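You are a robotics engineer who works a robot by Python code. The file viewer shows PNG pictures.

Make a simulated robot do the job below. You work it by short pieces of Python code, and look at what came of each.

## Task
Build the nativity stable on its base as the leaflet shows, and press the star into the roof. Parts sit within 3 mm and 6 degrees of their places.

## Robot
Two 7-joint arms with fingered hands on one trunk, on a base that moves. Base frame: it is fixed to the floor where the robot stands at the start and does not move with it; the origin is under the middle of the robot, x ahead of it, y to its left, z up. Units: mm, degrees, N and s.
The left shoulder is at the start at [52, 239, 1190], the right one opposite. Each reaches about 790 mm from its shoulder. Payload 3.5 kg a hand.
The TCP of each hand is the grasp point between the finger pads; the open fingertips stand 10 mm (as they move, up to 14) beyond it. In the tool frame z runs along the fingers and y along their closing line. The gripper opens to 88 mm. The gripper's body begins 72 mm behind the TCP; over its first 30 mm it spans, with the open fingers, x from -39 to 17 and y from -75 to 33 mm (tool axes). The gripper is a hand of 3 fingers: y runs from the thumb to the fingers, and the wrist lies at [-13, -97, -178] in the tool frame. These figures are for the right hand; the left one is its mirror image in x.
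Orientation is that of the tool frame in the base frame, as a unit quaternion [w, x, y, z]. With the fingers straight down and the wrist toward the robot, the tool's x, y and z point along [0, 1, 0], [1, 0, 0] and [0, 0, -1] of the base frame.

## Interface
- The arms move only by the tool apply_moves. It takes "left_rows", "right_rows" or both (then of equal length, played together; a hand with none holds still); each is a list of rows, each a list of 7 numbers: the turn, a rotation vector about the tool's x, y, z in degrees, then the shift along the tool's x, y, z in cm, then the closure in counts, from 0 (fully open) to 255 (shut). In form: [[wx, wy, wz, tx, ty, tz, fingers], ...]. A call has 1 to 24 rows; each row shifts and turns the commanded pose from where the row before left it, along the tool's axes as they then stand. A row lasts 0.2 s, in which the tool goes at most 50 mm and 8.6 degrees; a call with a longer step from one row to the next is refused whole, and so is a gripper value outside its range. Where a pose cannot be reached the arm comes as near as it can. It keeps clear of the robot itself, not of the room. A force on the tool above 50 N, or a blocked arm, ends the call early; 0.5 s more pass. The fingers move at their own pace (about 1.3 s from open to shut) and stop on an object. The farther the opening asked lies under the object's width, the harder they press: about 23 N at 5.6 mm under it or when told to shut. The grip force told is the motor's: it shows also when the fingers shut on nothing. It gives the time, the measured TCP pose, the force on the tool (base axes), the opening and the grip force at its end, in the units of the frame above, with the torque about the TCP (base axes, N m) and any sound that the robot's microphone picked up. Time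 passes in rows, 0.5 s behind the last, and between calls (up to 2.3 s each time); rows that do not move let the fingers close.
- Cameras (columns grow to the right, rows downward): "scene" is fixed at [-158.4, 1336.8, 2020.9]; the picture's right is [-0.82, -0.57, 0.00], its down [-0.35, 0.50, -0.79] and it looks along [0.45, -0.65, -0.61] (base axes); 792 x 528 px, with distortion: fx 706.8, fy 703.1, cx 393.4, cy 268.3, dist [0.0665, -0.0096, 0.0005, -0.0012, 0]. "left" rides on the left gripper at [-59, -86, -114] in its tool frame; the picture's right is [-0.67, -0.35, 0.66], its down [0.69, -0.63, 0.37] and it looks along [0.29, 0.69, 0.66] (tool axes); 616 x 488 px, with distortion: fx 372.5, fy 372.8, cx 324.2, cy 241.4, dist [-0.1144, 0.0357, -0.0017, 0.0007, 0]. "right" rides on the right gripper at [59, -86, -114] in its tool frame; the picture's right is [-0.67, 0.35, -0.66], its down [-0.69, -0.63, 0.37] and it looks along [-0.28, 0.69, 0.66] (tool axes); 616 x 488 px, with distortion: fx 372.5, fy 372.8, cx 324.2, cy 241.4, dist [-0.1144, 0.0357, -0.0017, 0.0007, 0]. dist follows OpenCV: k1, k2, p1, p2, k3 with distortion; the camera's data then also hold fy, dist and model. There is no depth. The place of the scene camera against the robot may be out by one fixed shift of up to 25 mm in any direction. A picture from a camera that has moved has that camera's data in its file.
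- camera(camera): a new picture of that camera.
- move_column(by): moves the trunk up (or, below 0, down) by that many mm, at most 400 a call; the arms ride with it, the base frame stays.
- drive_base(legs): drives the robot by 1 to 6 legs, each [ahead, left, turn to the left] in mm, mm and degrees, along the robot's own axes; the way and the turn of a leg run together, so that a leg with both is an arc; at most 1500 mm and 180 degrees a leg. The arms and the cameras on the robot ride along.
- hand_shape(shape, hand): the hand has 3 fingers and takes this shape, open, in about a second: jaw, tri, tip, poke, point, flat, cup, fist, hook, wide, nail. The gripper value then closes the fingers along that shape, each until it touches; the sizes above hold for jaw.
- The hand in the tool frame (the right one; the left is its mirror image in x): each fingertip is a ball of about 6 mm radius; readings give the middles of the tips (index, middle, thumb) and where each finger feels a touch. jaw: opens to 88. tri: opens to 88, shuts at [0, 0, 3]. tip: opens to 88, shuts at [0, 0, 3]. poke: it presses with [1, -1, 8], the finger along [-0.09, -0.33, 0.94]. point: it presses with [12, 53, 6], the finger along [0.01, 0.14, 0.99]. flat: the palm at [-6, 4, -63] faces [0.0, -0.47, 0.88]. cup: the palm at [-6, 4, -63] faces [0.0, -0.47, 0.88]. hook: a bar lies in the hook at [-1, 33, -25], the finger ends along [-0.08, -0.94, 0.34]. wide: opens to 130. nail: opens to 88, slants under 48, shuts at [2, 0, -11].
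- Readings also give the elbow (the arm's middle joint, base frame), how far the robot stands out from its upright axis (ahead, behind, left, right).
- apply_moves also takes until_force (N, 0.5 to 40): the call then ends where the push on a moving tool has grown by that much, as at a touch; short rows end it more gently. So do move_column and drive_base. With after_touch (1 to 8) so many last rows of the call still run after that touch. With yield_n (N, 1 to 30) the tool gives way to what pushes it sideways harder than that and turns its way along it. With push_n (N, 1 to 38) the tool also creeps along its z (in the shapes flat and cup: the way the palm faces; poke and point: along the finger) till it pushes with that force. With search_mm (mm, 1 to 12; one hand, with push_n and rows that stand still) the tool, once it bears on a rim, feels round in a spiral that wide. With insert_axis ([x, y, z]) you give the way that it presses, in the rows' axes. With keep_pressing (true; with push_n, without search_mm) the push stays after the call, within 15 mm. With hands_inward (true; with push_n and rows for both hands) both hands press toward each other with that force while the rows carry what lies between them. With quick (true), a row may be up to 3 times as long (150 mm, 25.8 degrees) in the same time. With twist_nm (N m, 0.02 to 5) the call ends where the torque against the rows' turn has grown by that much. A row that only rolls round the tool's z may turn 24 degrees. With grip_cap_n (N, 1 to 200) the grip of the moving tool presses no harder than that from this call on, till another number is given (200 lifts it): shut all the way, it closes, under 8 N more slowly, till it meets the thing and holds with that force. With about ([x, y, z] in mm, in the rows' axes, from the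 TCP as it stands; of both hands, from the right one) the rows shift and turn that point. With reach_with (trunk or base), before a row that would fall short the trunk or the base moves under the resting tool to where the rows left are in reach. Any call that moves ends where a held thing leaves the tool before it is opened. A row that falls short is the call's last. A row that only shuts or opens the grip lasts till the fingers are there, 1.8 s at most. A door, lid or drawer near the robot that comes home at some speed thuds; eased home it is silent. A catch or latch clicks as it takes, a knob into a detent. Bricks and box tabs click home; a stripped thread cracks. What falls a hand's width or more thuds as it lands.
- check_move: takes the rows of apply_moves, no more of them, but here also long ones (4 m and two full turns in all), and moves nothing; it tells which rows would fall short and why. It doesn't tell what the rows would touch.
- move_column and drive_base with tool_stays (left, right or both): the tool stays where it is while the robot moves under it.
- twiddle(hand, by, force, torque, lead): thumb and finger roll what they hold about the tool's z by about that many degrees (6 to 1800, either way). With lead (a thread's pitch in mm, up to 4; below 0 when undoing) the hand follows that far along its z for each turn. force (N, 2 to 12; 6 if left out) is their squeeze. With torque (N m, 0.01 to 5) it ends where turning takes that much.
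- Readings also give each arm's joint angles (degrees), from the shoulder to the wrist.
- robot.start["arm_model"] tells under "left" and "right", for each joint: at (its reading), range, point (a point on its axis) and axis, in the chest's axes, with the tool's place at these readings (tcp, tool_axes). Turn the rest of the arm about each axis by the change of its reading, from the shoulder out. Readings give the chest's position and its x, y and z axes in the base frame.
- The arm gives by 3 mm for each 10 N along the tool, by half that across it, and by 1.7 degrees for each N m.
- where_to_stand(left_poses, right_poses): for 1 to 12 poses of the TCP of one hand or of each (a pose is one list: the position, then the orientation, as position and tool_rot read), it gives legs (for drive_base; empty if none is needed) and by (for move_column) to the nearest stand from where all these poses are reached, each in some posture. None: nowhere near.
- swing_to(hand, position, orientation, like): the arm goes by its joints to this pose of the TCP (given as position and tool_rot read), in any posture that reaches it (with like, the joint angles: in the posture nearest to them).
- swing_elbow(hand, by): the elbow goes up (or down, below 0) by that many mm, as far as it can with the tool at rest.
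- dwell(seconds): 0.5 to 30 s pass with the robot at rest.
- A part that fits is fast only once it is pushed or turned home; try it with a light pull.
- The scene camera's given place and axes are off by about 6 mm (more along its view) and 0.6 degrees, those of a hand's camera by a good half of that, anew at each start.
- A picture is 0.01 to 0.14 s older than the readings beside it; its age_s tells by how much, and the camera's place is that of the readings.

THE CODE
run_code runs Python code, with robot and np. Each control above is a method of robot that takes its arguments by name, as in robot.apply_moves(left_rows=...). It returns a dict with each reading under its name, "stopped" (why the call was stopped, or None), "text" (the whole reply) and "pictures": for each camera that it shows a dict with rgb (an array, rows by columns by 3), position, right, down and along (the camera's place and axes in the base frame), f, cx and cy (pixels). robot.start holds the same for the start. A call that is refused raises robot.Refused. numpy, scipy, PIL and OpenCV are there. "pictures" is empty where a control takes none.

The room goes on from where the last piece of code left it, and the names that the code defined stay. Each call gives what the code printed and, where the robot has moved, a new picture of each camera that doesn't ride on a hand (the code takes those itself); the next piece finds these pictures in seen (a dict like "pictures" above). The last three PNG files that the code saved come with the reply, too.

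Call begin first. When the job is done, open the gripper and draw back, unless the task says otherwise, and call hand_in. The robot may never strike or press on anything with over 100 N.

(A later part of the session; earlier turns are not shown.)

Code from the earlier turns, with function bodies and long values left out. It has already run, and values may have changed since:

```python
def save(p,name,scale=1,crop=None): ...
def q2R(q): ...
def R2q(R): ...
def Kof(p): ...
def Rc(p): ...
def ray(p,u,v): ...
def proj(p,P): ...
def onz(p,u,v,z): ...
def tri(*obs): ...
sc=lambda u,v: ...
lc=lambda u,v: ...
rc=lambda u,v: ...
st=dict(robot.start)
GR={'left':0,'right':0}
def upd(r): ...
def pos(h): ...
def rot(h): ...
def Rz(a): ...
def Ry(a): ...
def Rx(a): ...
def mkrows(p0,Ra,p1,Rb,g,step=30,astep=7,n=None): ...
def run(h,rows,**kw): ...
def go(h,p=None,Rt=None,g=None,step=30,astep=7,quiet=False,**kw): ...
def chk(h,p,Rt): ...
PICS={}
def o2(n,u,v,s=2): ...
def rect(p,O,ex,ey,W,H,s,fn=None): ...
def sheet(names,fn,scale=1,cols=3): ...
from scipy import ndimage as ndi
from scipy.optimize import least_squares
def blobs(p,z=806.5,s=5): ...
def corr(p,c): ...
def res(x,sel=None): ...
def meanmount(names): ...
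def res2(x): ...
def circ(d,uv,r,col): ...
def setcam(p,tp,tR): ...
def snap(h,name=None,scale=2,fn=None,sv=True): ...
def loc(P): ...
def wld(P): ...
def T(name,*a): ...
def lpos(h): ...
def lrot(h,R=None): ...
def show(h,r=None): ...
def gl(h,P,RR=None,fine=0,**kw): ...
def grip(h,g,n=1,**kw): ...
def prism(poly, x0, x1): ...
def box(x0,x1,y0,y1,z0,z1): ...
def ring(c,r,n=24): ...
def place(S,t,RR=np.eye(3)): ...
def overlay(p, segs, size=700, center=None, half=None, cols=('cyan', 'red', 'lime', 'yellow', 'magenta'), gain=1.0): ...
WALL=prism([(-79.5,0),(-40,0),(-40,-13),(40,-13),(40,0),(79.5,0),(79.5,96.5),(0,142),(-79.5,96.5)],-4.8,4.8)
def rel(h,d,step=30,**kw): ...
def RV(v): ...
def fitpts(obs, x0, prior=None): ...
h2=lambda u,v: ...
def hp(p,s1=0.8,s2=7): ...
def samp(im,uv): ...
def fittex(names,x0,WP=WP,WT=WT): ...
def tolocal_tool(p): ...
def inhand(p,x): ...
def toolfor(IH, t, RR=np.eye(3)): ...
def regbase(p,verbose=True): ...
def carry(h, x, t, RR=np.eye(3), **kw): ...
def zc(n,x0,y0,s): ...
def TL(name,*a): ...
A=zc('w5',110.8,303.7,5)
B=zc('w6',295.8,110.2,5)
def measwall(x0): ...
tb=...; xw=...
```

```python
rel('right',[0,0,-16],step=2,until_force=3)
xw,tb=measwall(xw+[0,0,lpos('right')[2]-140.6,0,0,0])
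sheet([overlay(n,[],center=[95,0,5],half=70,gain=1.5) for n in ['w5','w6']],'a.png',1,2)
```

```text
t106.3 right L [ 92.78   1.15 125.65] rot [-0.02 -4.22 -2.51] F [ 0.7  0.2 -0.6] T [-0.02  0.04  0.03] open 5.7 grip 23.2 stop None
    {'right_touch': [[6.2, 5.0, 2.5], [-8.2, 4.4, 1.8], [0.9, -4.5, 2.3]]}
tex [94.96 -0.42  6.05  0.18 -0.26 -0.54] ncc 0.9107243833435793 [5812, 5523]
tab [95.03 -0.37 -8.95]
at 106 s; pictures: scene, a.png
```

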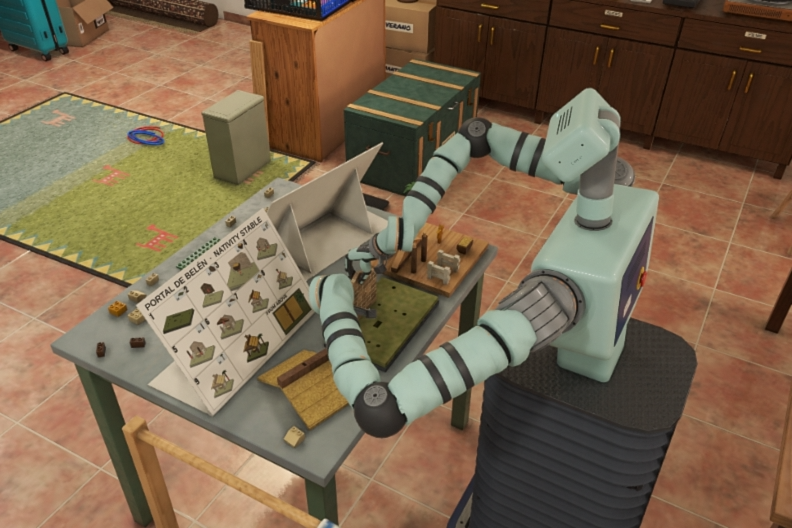

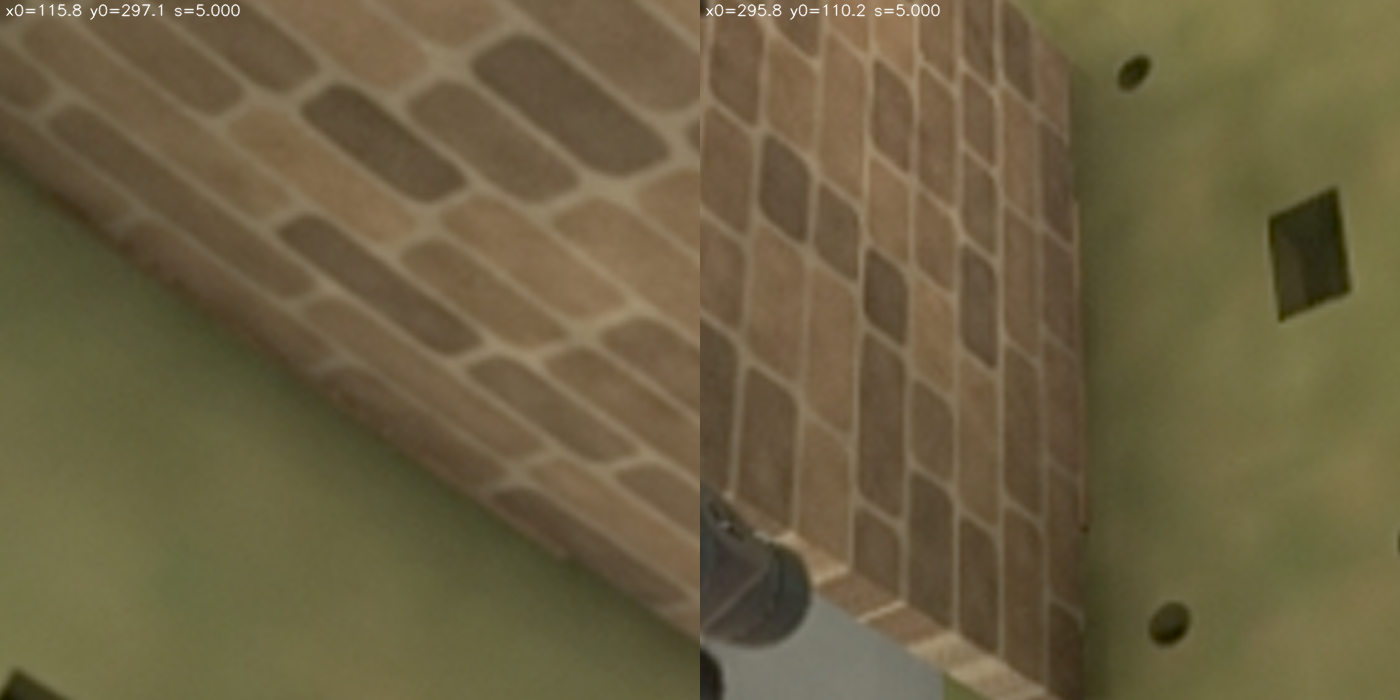

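```python
rel('right',[0.7,0,-9],step=1.5,until_force=7)
xw,tb=measwall(xw+[0,0,lpos('right')[2]-125.6,0,0,0])
sheet([overlay(n,[],center=[95,0,5],half=110,gain=1.5) for n in ['w5','w6']],'a.png',1,2)
```

```text
t107.9 right L [ 95.12   2.65 123.95] rot [-0.02 -4.22 -2.51] F [-0.7 -0.8  0.5] T [-0.   -0.03  0.04] open 6.2 grip 23.2 stop stopped in row 5 (right hand): the force on the tool changed by as much as was asked; the commanded pose now lies on the row's line, as far along as the tool got
    {'right_touch': [[6.2, 5.0, 2.9], [-7.8, 4.2, 1.9], [2.5, -5.2, 1.5]], 'stopped in row 5 (right hand)': "the force on the tool changed by as much as was asked; the commanded pose now lies on the row's line, as far along as the tool got"}
tex [94.98 -0.3   4.75 -0.11  0.14 -0.6 ] ncc 0.9108566172683213 [6214, 5482]
tab [ 94.95  -0.32 -10.25]
at 108 s; pictures: scene, a.png
```

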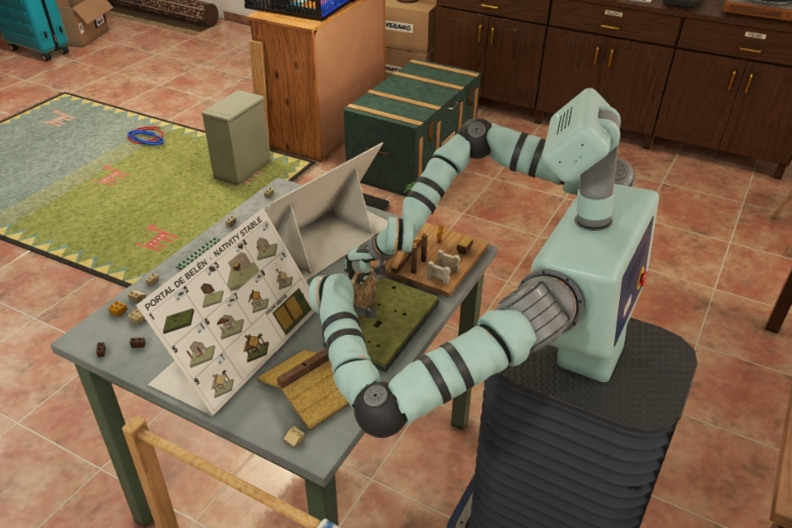

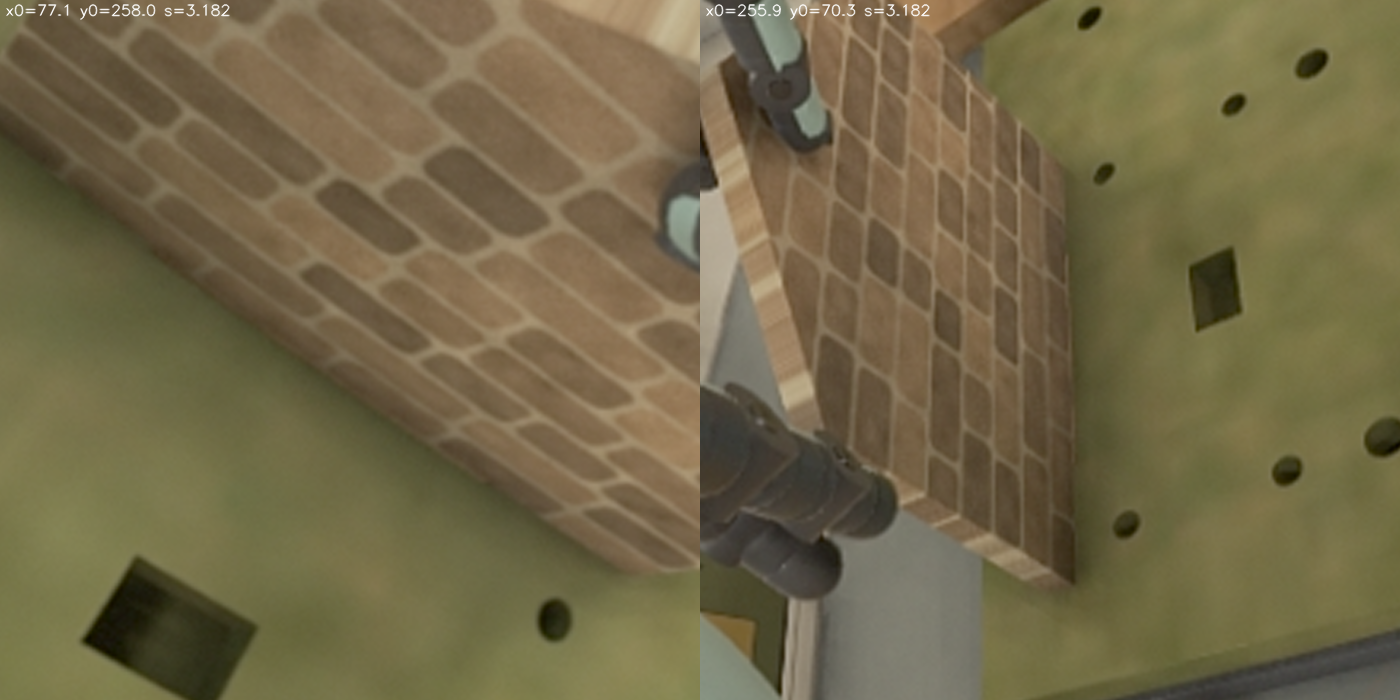

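```python
a=overlay('w6',[place(WALL,xw[:3],RV(xw[3:]))],center=[91,60,0],half=40,gain=1.5)
a2=overlay('w6',[],center=[91,60,0],half=40,gain=1.5)
rel('right',[0,0,-9],step=1,until_force=14)
xw,tb=measwall(xw)
sheet([a,a2,overlay('w6',[],center=[91,60,0],half=40,gain=1.5),overlay('w6',[place(WALL,[95.7,0,0])],center=[91,60,0],half=40,gain=1.5)],'a.png',1,2)
```

```text
t110.1 right L [ 94.98   1.06 123.65] rot [ 0.05 -4.46 -2.51] F [-1.1 -2.9  3.2] T [-0.01 -0.04  0.08] open 6.3 grip 23.0 stop stopped in row 8 (right hand): the force on the tool changed by as much as was asked; the commanded pose now lies on the row's line, as far along as the tool got
    {'right_touch': [[5.4, 4.9, 3.2], [-6.9, 5.2, 1.6], [2.5, -4.8, 1.6]], 'stopped in row 8 (right hand)': "the force on the tool changed by as much as was asked; the commanded pose now lies on the row's line, as far along as the tool got"}
tex [95.04 -0.27  4.75 -0.08  0.44 -0.56] ncc 0.9069923729945738 [5866, 6314]
tab [ 94.92  -0.29 -10.25]
at 110 s; pictures: scene, a.png
```

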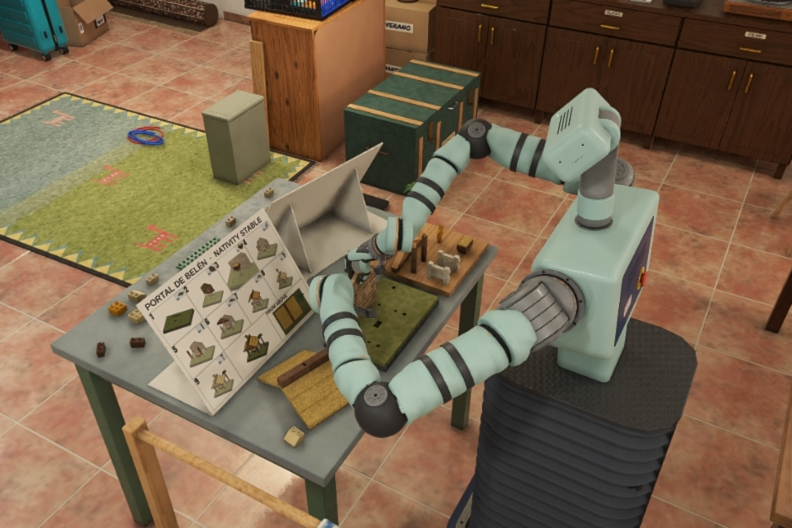

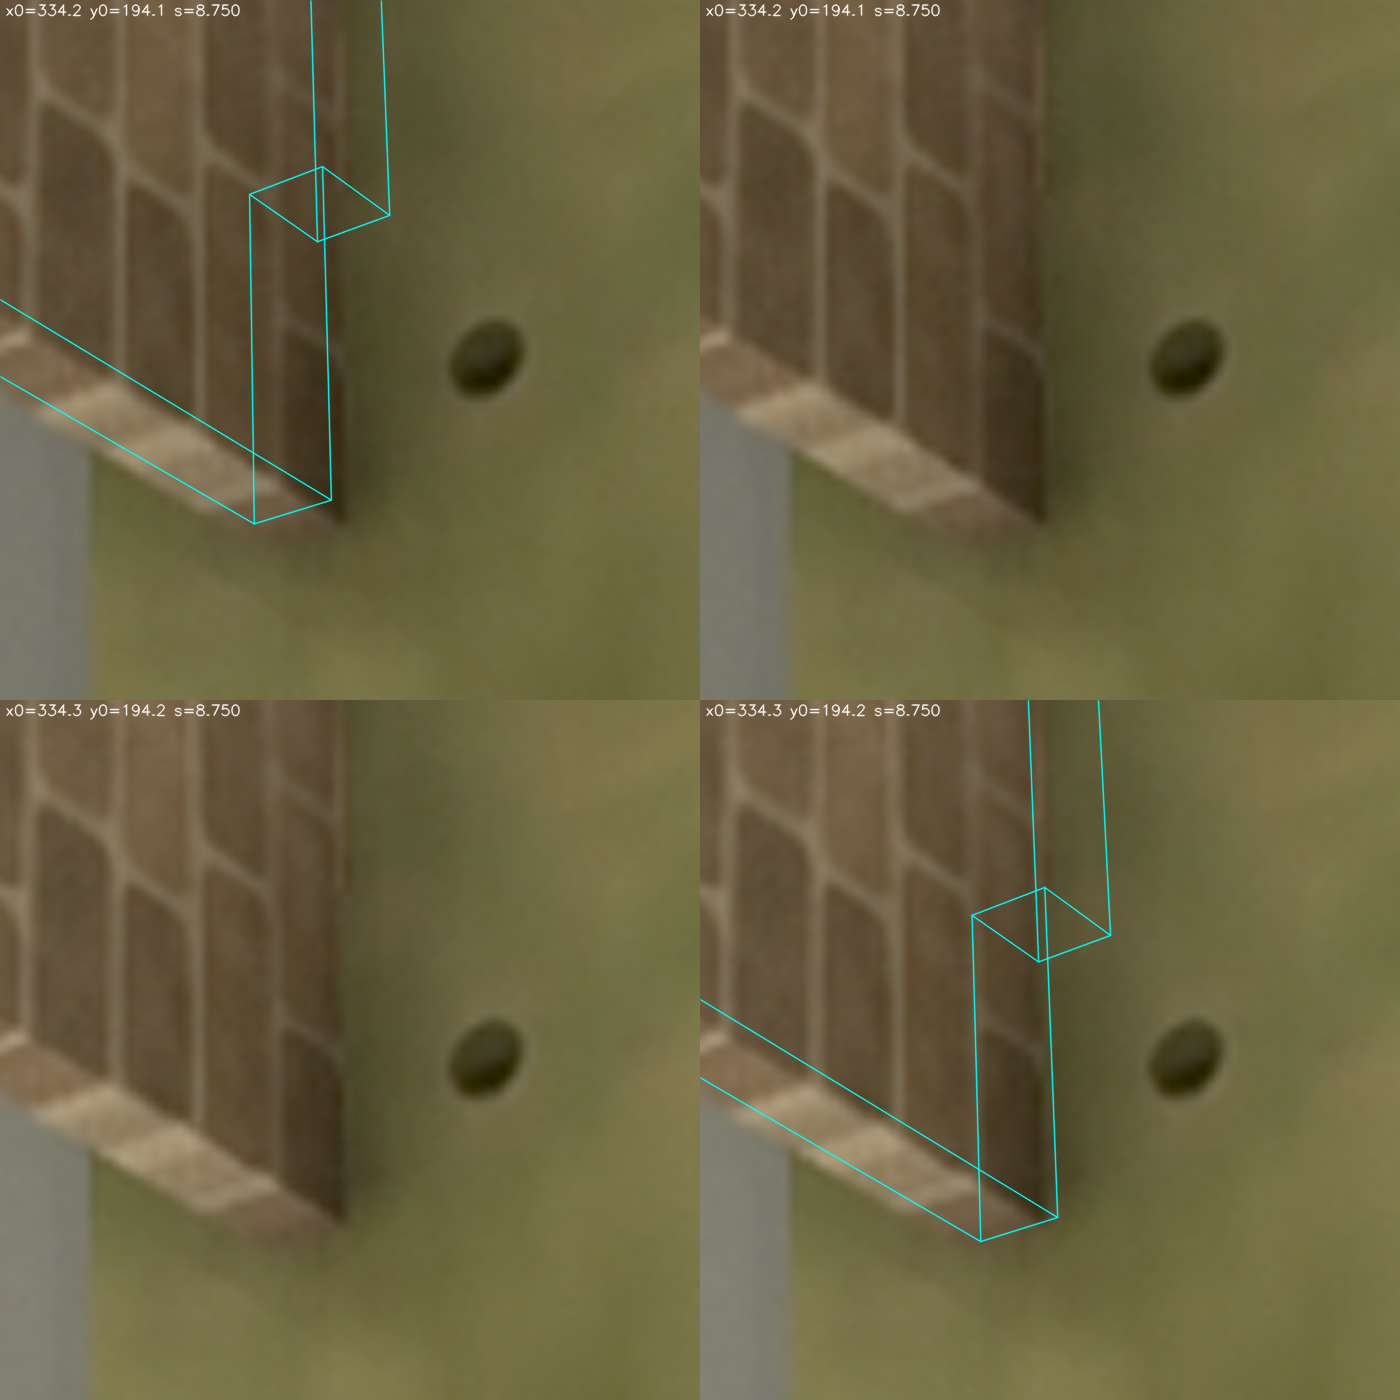

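```python
ax=(rot('right').T@np.array([0,0,-1.])).tolist()
r=run('right',[[0,0,0,0,0,0,255]]*8,push_n=20,insert_axis=ax);show('right',r)
xw,tb=measwall(xw)
```

```text
t111.8 right L [ 96.63   4.93 119.15] rot [ 0.12 -4.55 -2.35] F [-0.9  2.7 17.2] T [-0.   -0.01  0.06] open 8.0 grip 23.0 stop None
    {'left_mean force': [-0.19, 0.08, -0.08], 'right_mean force': [-0.73, -1.12, 15.05], 'right_touch': [[4.0, 5.6, 2.3], [-8.9, 5.3, 1.8], [0.0, -5.4, 1.5]]}
tex [95.1  -0.48  4.54 -0.1   0.44 -0.54] ncc 0.9001632806759594 [6318, 5599]
tab [ 94.99  -0.51 -10.46]
at 112 s; pictures: scene
```

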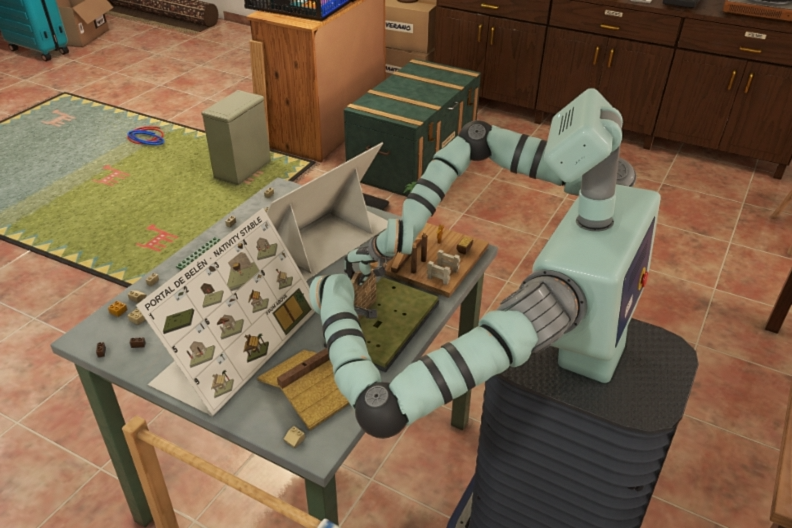

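```python
rel('right',[0,0,2],step=2)
grip('right',150,3)
rel('right',[0,0,70],step=15)
snap('left','w6',sv=False);regbase('w6');xw=fittex(['w6'],xw)
gl('right',[0,-250,210],g=60)
print(st['right_joint angles'])
gl('right',[-17,-420,130],fine=1)
print(st['right_joint angles'],st['right_elbow'])
snap('right','m0');
```

```text
t112.5 right L [ 96.42   4.84 119.35] rot [-0.04 -4.54 -2.35] F [-0.2  2.3 13. ] T [-0.02  0.03  0.05] open 7.9 grip 23.2 stop None
    {'right_touch': [[3.5, 5.3, 1.7], [-9.4, 5.1, 2.0], [0.1, -5.0, 0.9]]}
t115.4 right L [ 95.23   4.95 121.25] rot [-0.04 -4.54 -2.35] F [-0.5  0.2  0.1] T [-0.01  0.    0.01] open 35.5 grip 0.1 stop None
    {'left_mean force': [0.01, -0.21, 0.02], 'right_mean force': [-0.07, -0.09, 0.26]}
    tips [[4.9, 23.5, 4.3], [-10.4, 24.3, 2.3], [0.1, -24.3, 1.4]]
t117.0 right L [ 96.49   2.23 184.25] rot [ 0.05 -4.47 -2.91] F [-0.1 -0.4  0.4] T [ 0.02 -0.04  0.  ] open 35.5 grip 0.0 stop None
holes [('palm', [0.4, -1.5]), ('mang', [0.1, -1.5]), ('fRf', [0.1, -1.3]), ('fLf', [0.1, -1.3]), ('pR', [0.1, -1.3]), ('pL', [-0.1, -1.2])]
  reg shift [ 0.11  1.03 -0.28  0.01  0.02 -0.04]
tex [94.01  1.27  5.73  0.07  0.09 -0.35] ncc 0.9393160240917751 [6099]
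t119.5 right L [   0.6  -251.45  208.35] rot [0.08 0.08 0.24] F [-0.7  0.1 -0.9] T [-0.01  0.02 -0.01] open 65.5 grip 0.1 stop None
[112.6, 79.9, -111.8, 132.6, 73.6, -66.1, 107.6]
t122.0 right L [ -18.52 -419.72  128.55] rot [-0.49  0.02 -0.41] F [ 0.6 -0.5  0. ] T [ 0.    0.01 -0.02] open 65.5 grip 0.1 stop None
[94.3, 101.2, -116.5, 124.0, 54.3, -38.8, 80.8] [284.6, -305.1, 1273.3]
at 122 s; pictures: scene, m0.png
```

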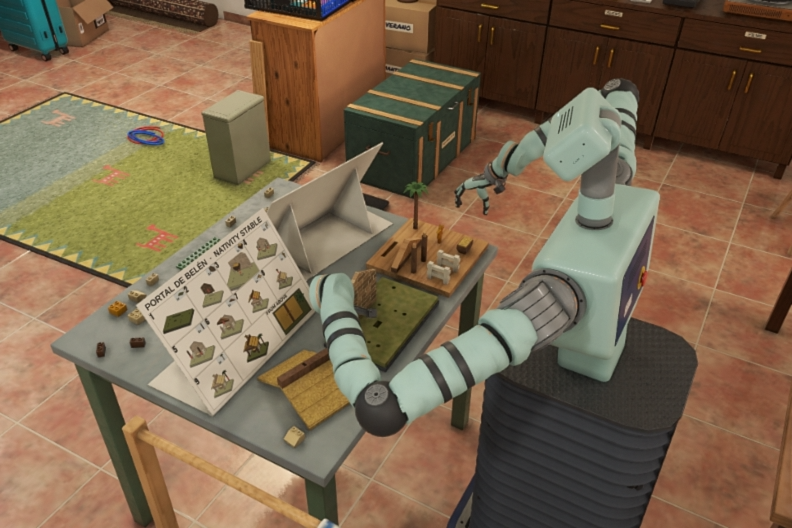

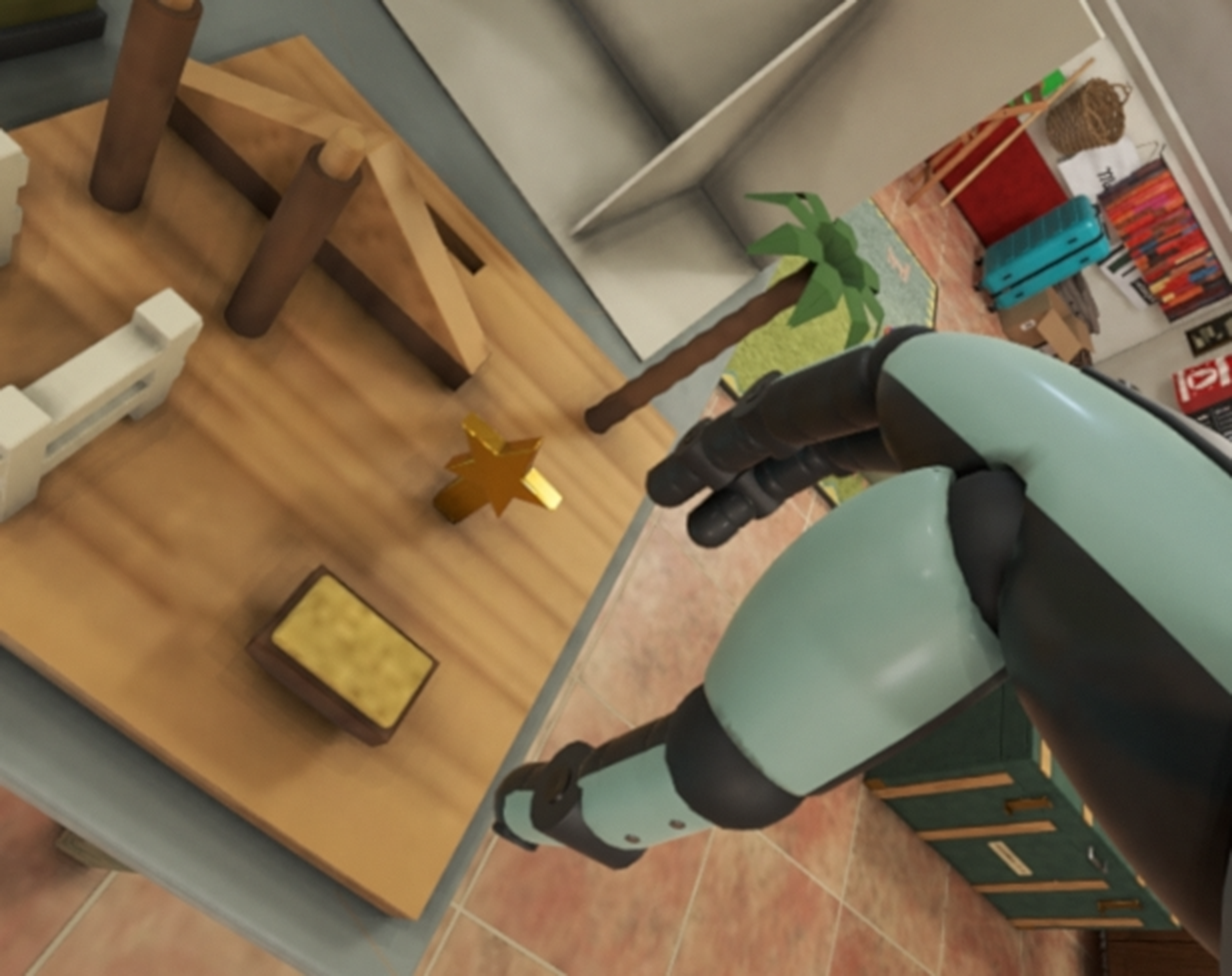

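```python
grip('right',140,2)
r=upd(robot.hand_shape(shape='tri',hand='right'));print(st['right_fingertips'],st['right_opening'])
grip('right',140,6);grip('right',220,4)
r=upd(robot.hand_shape(shape='tip',hand='right'));print(st['right_fingertips'],st['right_opening'])
grip('right',140,6);snap('right','m1');grip('right',220,4)
r=upd(robot.hand_shape(shape='jaw',hand='right'));GR['right']=0
gl('right',[-70,-430,75],Ry(-10),g=60,fine=1)
snap('right','m2');
```

```text
t123.7 right L [ -18.31 -419.64  128.05] rot [-0.49  0.02 -0.41] F [0.3 0.2 0.4] T [-0.   -0.01 -0.01] open 39.7 grip 0.1 stop None
    {'left_mean force': [-0.14, 0.12, -0.02], 'right_mean force': [0.13, 0.26, -0.09]}
    tips [[5.0, 24.8, 2.8], [-10.0, 25.6, 2.7], [0.2, -25.8, 1.8]]
[[8.0, 49.1, 2.4], [-6.9, 49.1, 2.8], [-0.1, -50.0, 1.3]] 81.4
t127.1 right L [ -17.07 -419.24  128.15] rot [-0.49  0.02 -0.41] F [-0.9 -1.   0.4] T [-0.01  0.04 -0.02] open 40.3 grip 0.1 stop None
    {'left_mean force': [0.02, 0.03, -0.03], 'right_mean force': [0.04, 0.01, 0.12]}
    tips [[7.8, 26.3, 3.2], [-7.9, 25.3, 2.1], [-0.2, -25.9, 1.7]]
t128.9 right L [ -17.07 -419.24  128.15] rot [-0.49  0.02 -0.41] F [ 0.3 -0.5  0.8] T [ 0.03  0.01 -0.03] open 11.4 grip 0.1 stop None
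    {'left_mean force': [0.17, -0.19, 0.02], 'right_mean force': [-0.21, 0.09, -0.18]}
    tips [[7.6, 11.8, 2.6], [-7.1, 11.8, 2.6], [-0.2, -13.2, 2.9]]
[[1.1, 46.8, 2.7], [-7.9, -3.1, -38.0], [0.6, -48.7, 1.7]] 84.0
t132.6 right L [ -17.07 -419.24  128.15] rot [-0.49  0.02 -0.41] F [-0.4 -0.3  0.6] T [-0.02 -0.03  0.01] open 37.6 grip 0.0 stop None
    {'left_mean force': [0.08, 0.08, 0.13], 'right_mean force': [-0.21, 0.06, -0.19]}
    tips [[0.6, 25.8, 4.2], [-8.6, -3.1, -40.3], [-0.4, -26.3, 1.9]]
t134.4 right L [ -17.07 -419.24  128.15] rot [-0.49  0.02 -0.41] F [ 0.6  0.  -0.3] T [-0.   -0.01  0.  ] open 11.5 grip 0.3 stop None
    {'left_mean force': [0.11, 0.19, -0.02], 'right_mean force': [-0.12, -0.12, -0.06]}
    tips [[0.7, 11.1, 4.2], [-7.7, -3.6, -38.5], [0.5, -12.2, 2.5]]
t137.2 right L [ -69.76 -430.57   74.45] rot [  0.29 -10.01  -0.22] F [-0.3  0.9 -0.3] T [-0.01  0.03 -0.02] open 69.8 grip 9.2 stop None
at 137 s; pictures: scene, m1.png, m2.png
```

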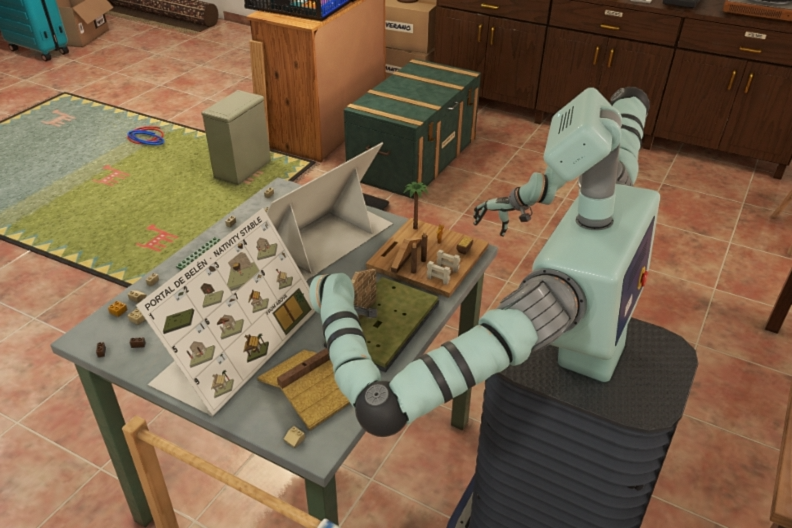

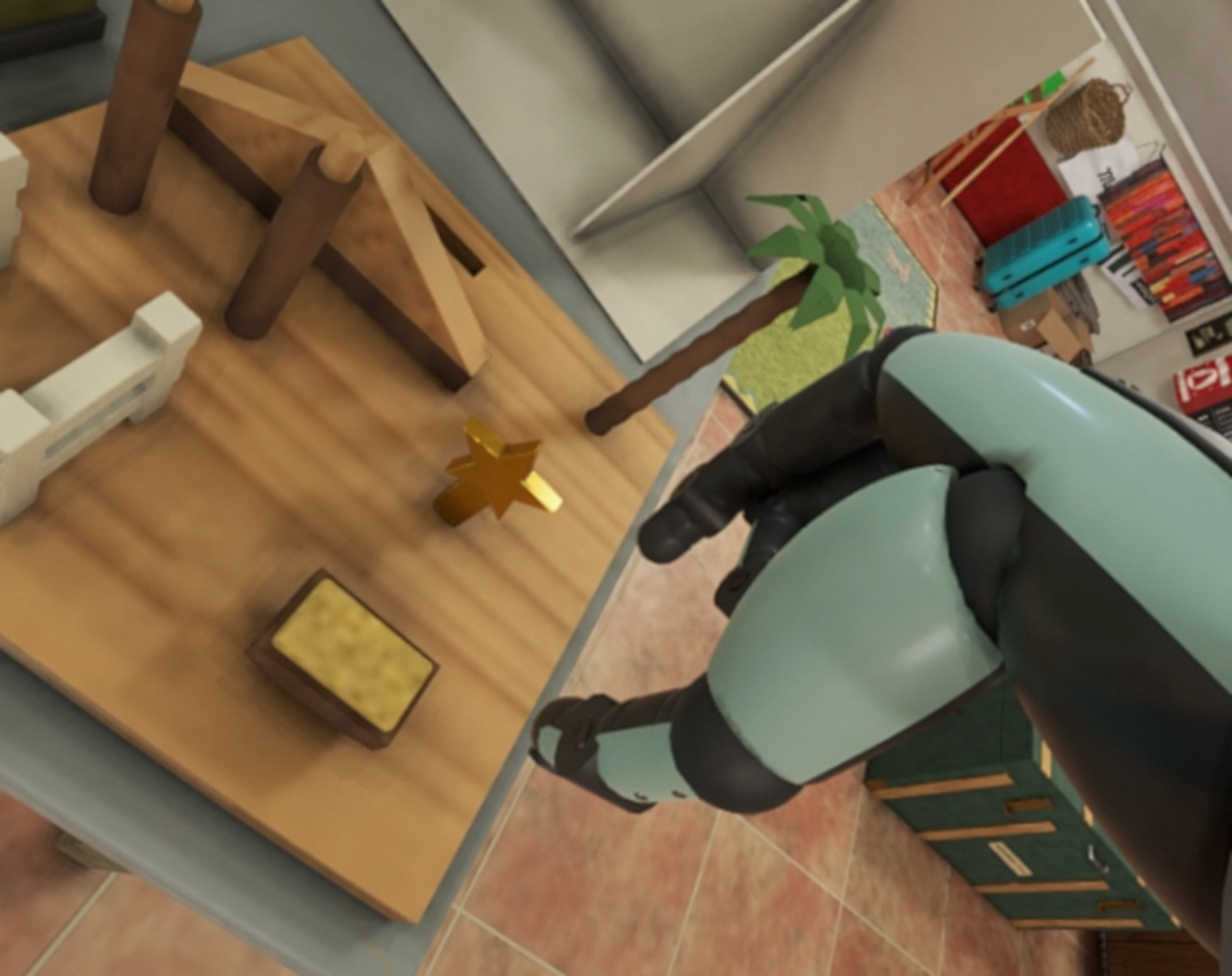

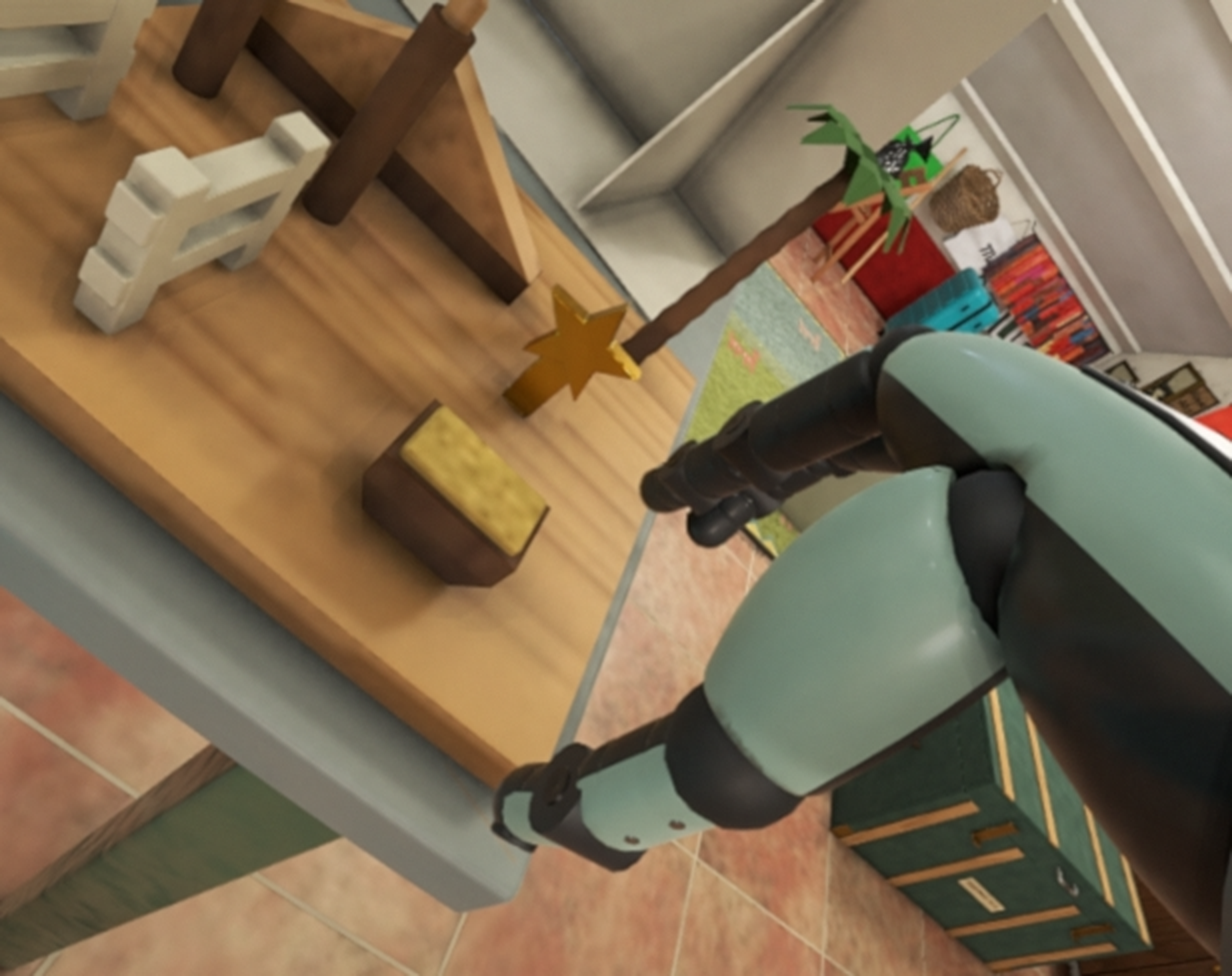

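```python
print(st['right_fingertips'],st.get('right_touch'))
r=upd(robot.hand_shape(shape='tri',hand='right'));GR['right']=0;print(st['right_fingertips'],st['right_opening'],st['right_grip_force'])
def T(name,*a): return TL(name,*[o2(*x) for x in a])
T('rim FL(far-left)',('m0',322,565),('m2',438,400),('t2',399,569),('t1',230,875))
T('rim FR',('m0',439,662),('m2',550,508),('t2',495,652),('t1',343,944))
T('straw NL',('m0',271,637),('m2',400,452),('t2',362,631))
T('straw NR',('m0',389,730),('m2',513,558),('t2',457,706))
T('low NL',('m0',246,647),('m2',363,474),('t2',340,641),('t1',169,955))
T('low NR',('m0',372,746),('m2',489,587),('t2',441,718))
T('star top f',('m0',541,443),('m2',626,308),('t1',421,758))
T('star L f',('m0',462,428),('m2',551,294),('t1',361,731))
T('star R f',('m0',552,511),('m2',635,382),('t1',447,793))
T('star lowR f',('m0',498,518),('m2',575,401))
T('star lowL f',('m0',443,467),('m2',521,348))
T('stem R bot',('m0',453,525),('m2',524,418))
T('stem L bot',('m0',432,503),('m2',503,394))
```

```text
[[5.2, 38.6, 4.9], [-9.8, 40.4, 3.3], [0.3, -41.3, 2.3]] [[3.5, 5.3, 1.7], [-9.4, 5.1, 2.0], [0.1, -5.0, 0.9]]
[[7.2, 47.6, 3.3], [-7.5, 50.2, 2.8], [0.5, -50.4, 0.7]] 82.5 0.1
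rim FL(far-left) L [  -1.25 -375.49   22.34]  e [0.73 1.12 0.83 2.34]
rim FR           L [  -0.67 -423.25   21.51]  e [0.29 0.39 0.45 0.92]
straw NL         L [ -26.98 -378.8    21.8 ]  e [0.1  0.08 0.17]
straw NR         L [ -26.36 -422.09   20.45]  e [0.4  0.45 0.4 ]
low NL           L [ -29.63 -376.12    8.94]  e [0.36 0.38 1.07 0.97]
low NR           L [ -28.37 -424.21    6.94]  e [0.74 0.17 0.81]
star top f       L [  59.84 -398.96   59.03]  e [2.6  1.23 1.89]
star L f         L [  59.2  -378.61   40.72]  e [0.71 0.27 0.96]
star R f         L [  60.31 -421.33   40.38]  e [0.64 0.47 0.87]
star lowR f      L [  61.29 -413.42   15.4 ]  e [0.07 0.07]
star lowL f      L [  61.7  -385.66   14.62]  e [0.16 0.16]
stem R bot       L [  60.02 -405.63   -6.21]  e [0.07 0.07]
stem L bot       L [  60.3  -393.59   -5.23]  e [0.14 0.14]
at 138 s; pictures: scene
```

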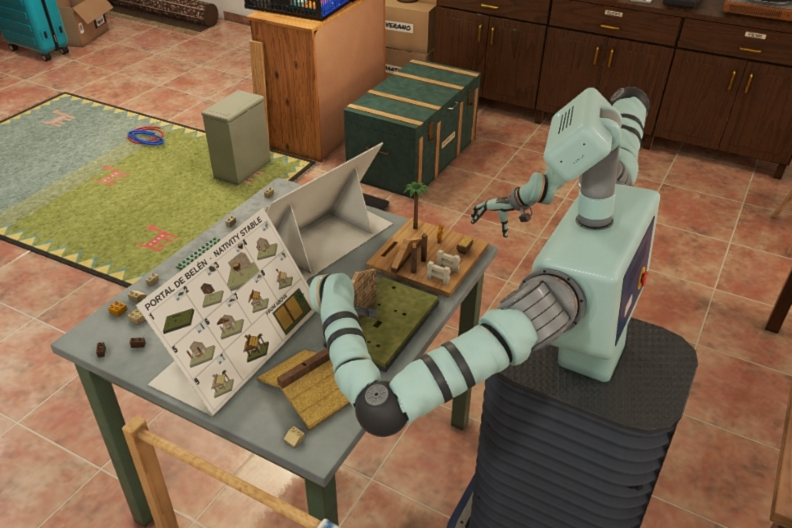

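```python
from scipy.spatial import ConvexHull
class Model:
    def __init__(s,parts,extra=None):
        s.parts=parts; s.S=np.concatenate(parts); s.H=[ConvexHull(p.reshape(-1,3)).equations for p in parts]
        P=[];D=[]
        for a,b in s.S:
            L_=np.linalg.norm(b-a)
            if L_<3: continue
            n=max(1,int(L_/2.5))
            for t in (np.arange(n)+.5)/n: P.append(a+t*(b-a));D.append((b-a)/L_)
        s.P=np.array(P);s.D=np.array(D)
    def vis(s,cam):
        v=np.ones(len(s.P),bool);d=cam-s.P;d/=np.linalg.norm(d,axis=1)[:,None];o=s.P+d*0.3
        for E in s.H:
            num=-(o@E[:,:3].T+E[:,3]+0.03);den=d@E[:,:3].T
            with np.errstate(divide='ignore',invalid='ignore'): t=num/den
            tin=np.where(den<-1e-9,t,-1e9).max(1);tout=np.where(den>1e-9,t,1e9).min(1)
            par=((np.abs(den)<=1e-9)&(num<0)).any(1)
            v&=~((np.maximum(tin,0)<tout)&~par)
        return v
def handmask(p):
    rgb=ndi.gaussian_filter(p['rgb'].astype(float),(1,1,0));r,g,b=rgb.transpose(2,0,1)
    teal=(g>r*1.08)&(b>r*0.92)&(g>60)
    dark=(rgb.max(2)<75)&(rgb.max(2)<rgb.min(2)*1.33)
    return ndi.binary_dilation(ndi.binary_opening(teal|dark,iterations=2),iterations=3)
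def fitedge(M,names,x0,prior=(3,3,3,3,3,3),ranges=(6,4,3,2,2),zmin=-1e9,verbose=True,keep=None):
    x0=np.array(x0,float);x=x0.copy()
    ims={n:ndi.gaussian_filter(np.sqrt(PICS[n]['rgb'].astype(float)),(.6,.6,0)) for n in names};hm={n:handmask(PICS[n]) for n in names}
    for rg in ranges:
        D=[]
        for n in names:
            p=PICS[n];Rm=RV(x[3:]);cam=Rm.T@(loc(p['position'])-x[:3]);v=M.vis(cam)&((M.P@Rm.T+x[:3])[:,2]>zmin)
            if keep is not None: v&=keep(M.P)
            P=M.P[v];uv=proj(p,wld(P@Rm.T+x[:3]));t=proj(p,wld((P+M.D[v]*.5)@Rm.T+x[:3]))-uv
            t/=np.linalg.norm(t,axis=1)[:,None]+1e-9;nn=np.c_[-t[:,1],t[:,0]]
            ss=np.arange(-rg-.5,rg+.51,.25);Q=uv[:,None]+ss[None,:,None]*nn[:,None]
            val=np.stack([sum(samp(ims[n][...,c],(Q+k*t[:,None]).reshape(-1,2)) for k in(-1,0,1)).reshape(len(P),-1)/3 for c in range(3)],-1)
            g=np.linalg.norm(val[:,4:]-val[:,:-4],axis=2);sc_=ss[2:-2]
            j=np.argmax(g*np.exp(-.5*(sc_/(rg*1.2))**2),1);gm=g[np.arange(len(P)),j]
            ok=(gm>0.3)&(j>0)&(j<len(sc_)-1)&(samp(hm[n].astype(float),uv)<.5)&(uv[:,0]>4)&(uv[:,0]<611)&(uv[:,1]>4)&(uv[:,1]<483)
            D.append((p,P[ok],(uv+sc_[j][:,None]*nn)[ok],nn[ok],np.sqrt(np.minimum(gm[ok],1.2))))
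        def f(x):
            return np.concatenate([((proj(p,wld(P@RV(x[3:]).T+x[:3]))-q)*nn).sum(1)*w for p,P,q,nn,w in D if len(P)]+[(x-x0)/np.array(prior)])
        s=least_squares(f,x,loss='cauchy',f_scale=max(.5,rg/4));x=s.x
    if verbose: print('edge',x,'n',[len(d[1]) for d in D],'mad',np.median(np.abs(s.fun)).round(2))
    return x
def visseg(M,p,x):
    if isinstance(p,str): p=PICS[p]
    Rm=RV(x[3:]);v=M.vis(Rm.T@(loc(p['position'])-x[:3]));return place(np.stack([M.P[v]-M.D[v]*.9,M.P[v]+M.D[v]*.9],1),x[:3],Rm)
def ov(M,names,x,fn='a.png',extra=[],size=600,cols=2,raw=False,**kw):
    ims=[overlay(n,[visseg(M,n,x)]+extra,size=size,**kw) for n in names]
    if raw: ims+=[overlay(n,[visseg(M,n,x)],size=size,**{**kw,'cols':()}) for n in names]
    sheet(ims,fn,1,cols)
MANG=Model([prism([(-15.5,0),(15.5,0),(24,14),(24,27),(-24,27),(-24,14)],-14.4,14.4),box(-12.4,12.4,-21.8,21.8,27,28.6),box(-7,7,-12,12,-13,0)])
xm=fitedge(MANG,['m0','m2','t2','t0'],[-15,-399.6,-6,0,0,0],zmin=-6)
ov(MANG,['m0','m2','t2','t0'],xm,gain=1.4)
```

```text
edge [ -14.71 -399.26   -4.55    0.94   -2.04    0.09] n [185, 163, 173, 185] mad 0.42
at 138 s; pictures: a.png
```

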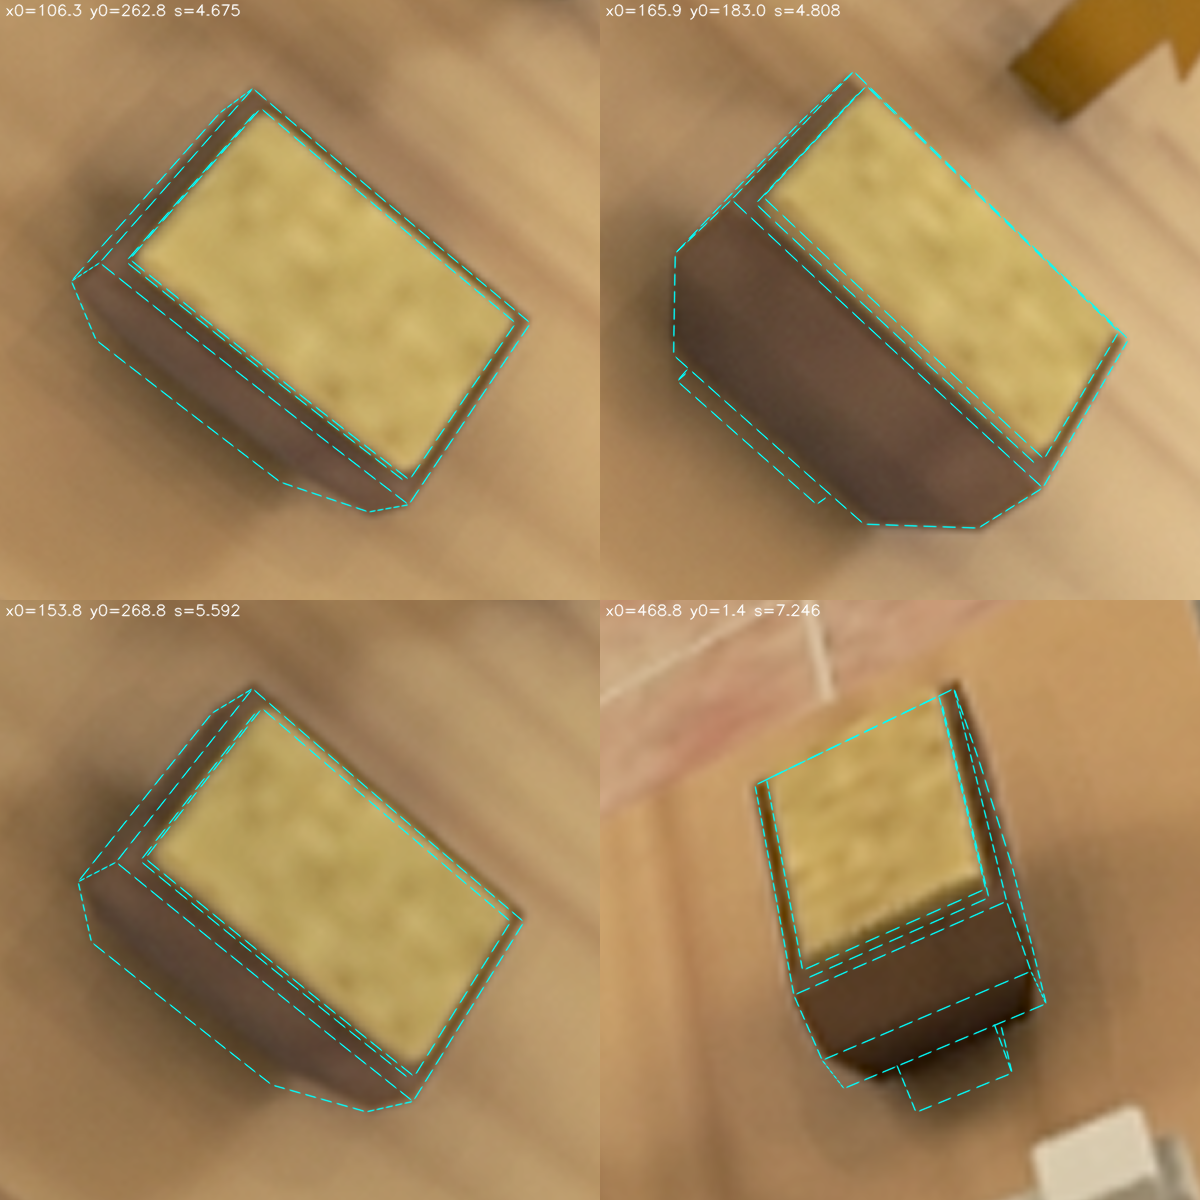

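```python
def loft(levels):
    S=[];prev=None
    for hx,hy,z in levels:
        c=[[-hx,-hy,z],[hx,-hy,z],[hx,hy,z],[-hx,hy,z]]
        S+=[(c[i],c[(i+1)%4]) for i in range(4)]
        if prev: S+=list(zip(prev,c))
        prev=c
    return np.array(S,float)
MANG=Model([loft([(10,15.5,0),(14.4,24,14),(14.4,24,27)]),box(-12.2,12.2,-21.6,21.6,27,28.6),box(-7,7,-12,12,-13,0)])
xm=fitedge(MANG,['m0','m2','t2','t0'],[-15,-399.6,-5,0,0,0],zmin=-4,prior=(3,3,3,1,1,1))
gl('right',[-15.2,-399.4,70],g=120)
gl('right',[-15.2,-399.4,40],fine=1)
gl('right',[-15.2,-399.4,19],until_force=4)
snap('right','m3')
```

```text
edge [ -16.25 -399.31   -4.01    0.46    0.19   -0.06] n [199, 166, 184, 175] mad 0.45
t139.2 right L [ -14.36 -401.01   70.25] rot [-0.4   0.1  -0.08] F [-0.2 -0.6  0.1] T [ 0.05 -0.   -0.02] open 43.5 grip 0.0 stop None
t140.6 right L [ -14.46 -398.69   39.65] rot [-0.17 -0.15  0.  ] F [ 0.2 -0.3 -0.5] T [ 0.02 -0.02  0.02] open 46.0 grip 0.1 stop None
t141.8 right L [ -15.64 -399.59   19.15] rot [-0.18 -0.32  0.  ] F [-0.5  0.2 -0.1] T [0.02 0.01 0.01] open 46.0 grip 0.1 stop None
at 142 s; pictures: scene, m3.png
```

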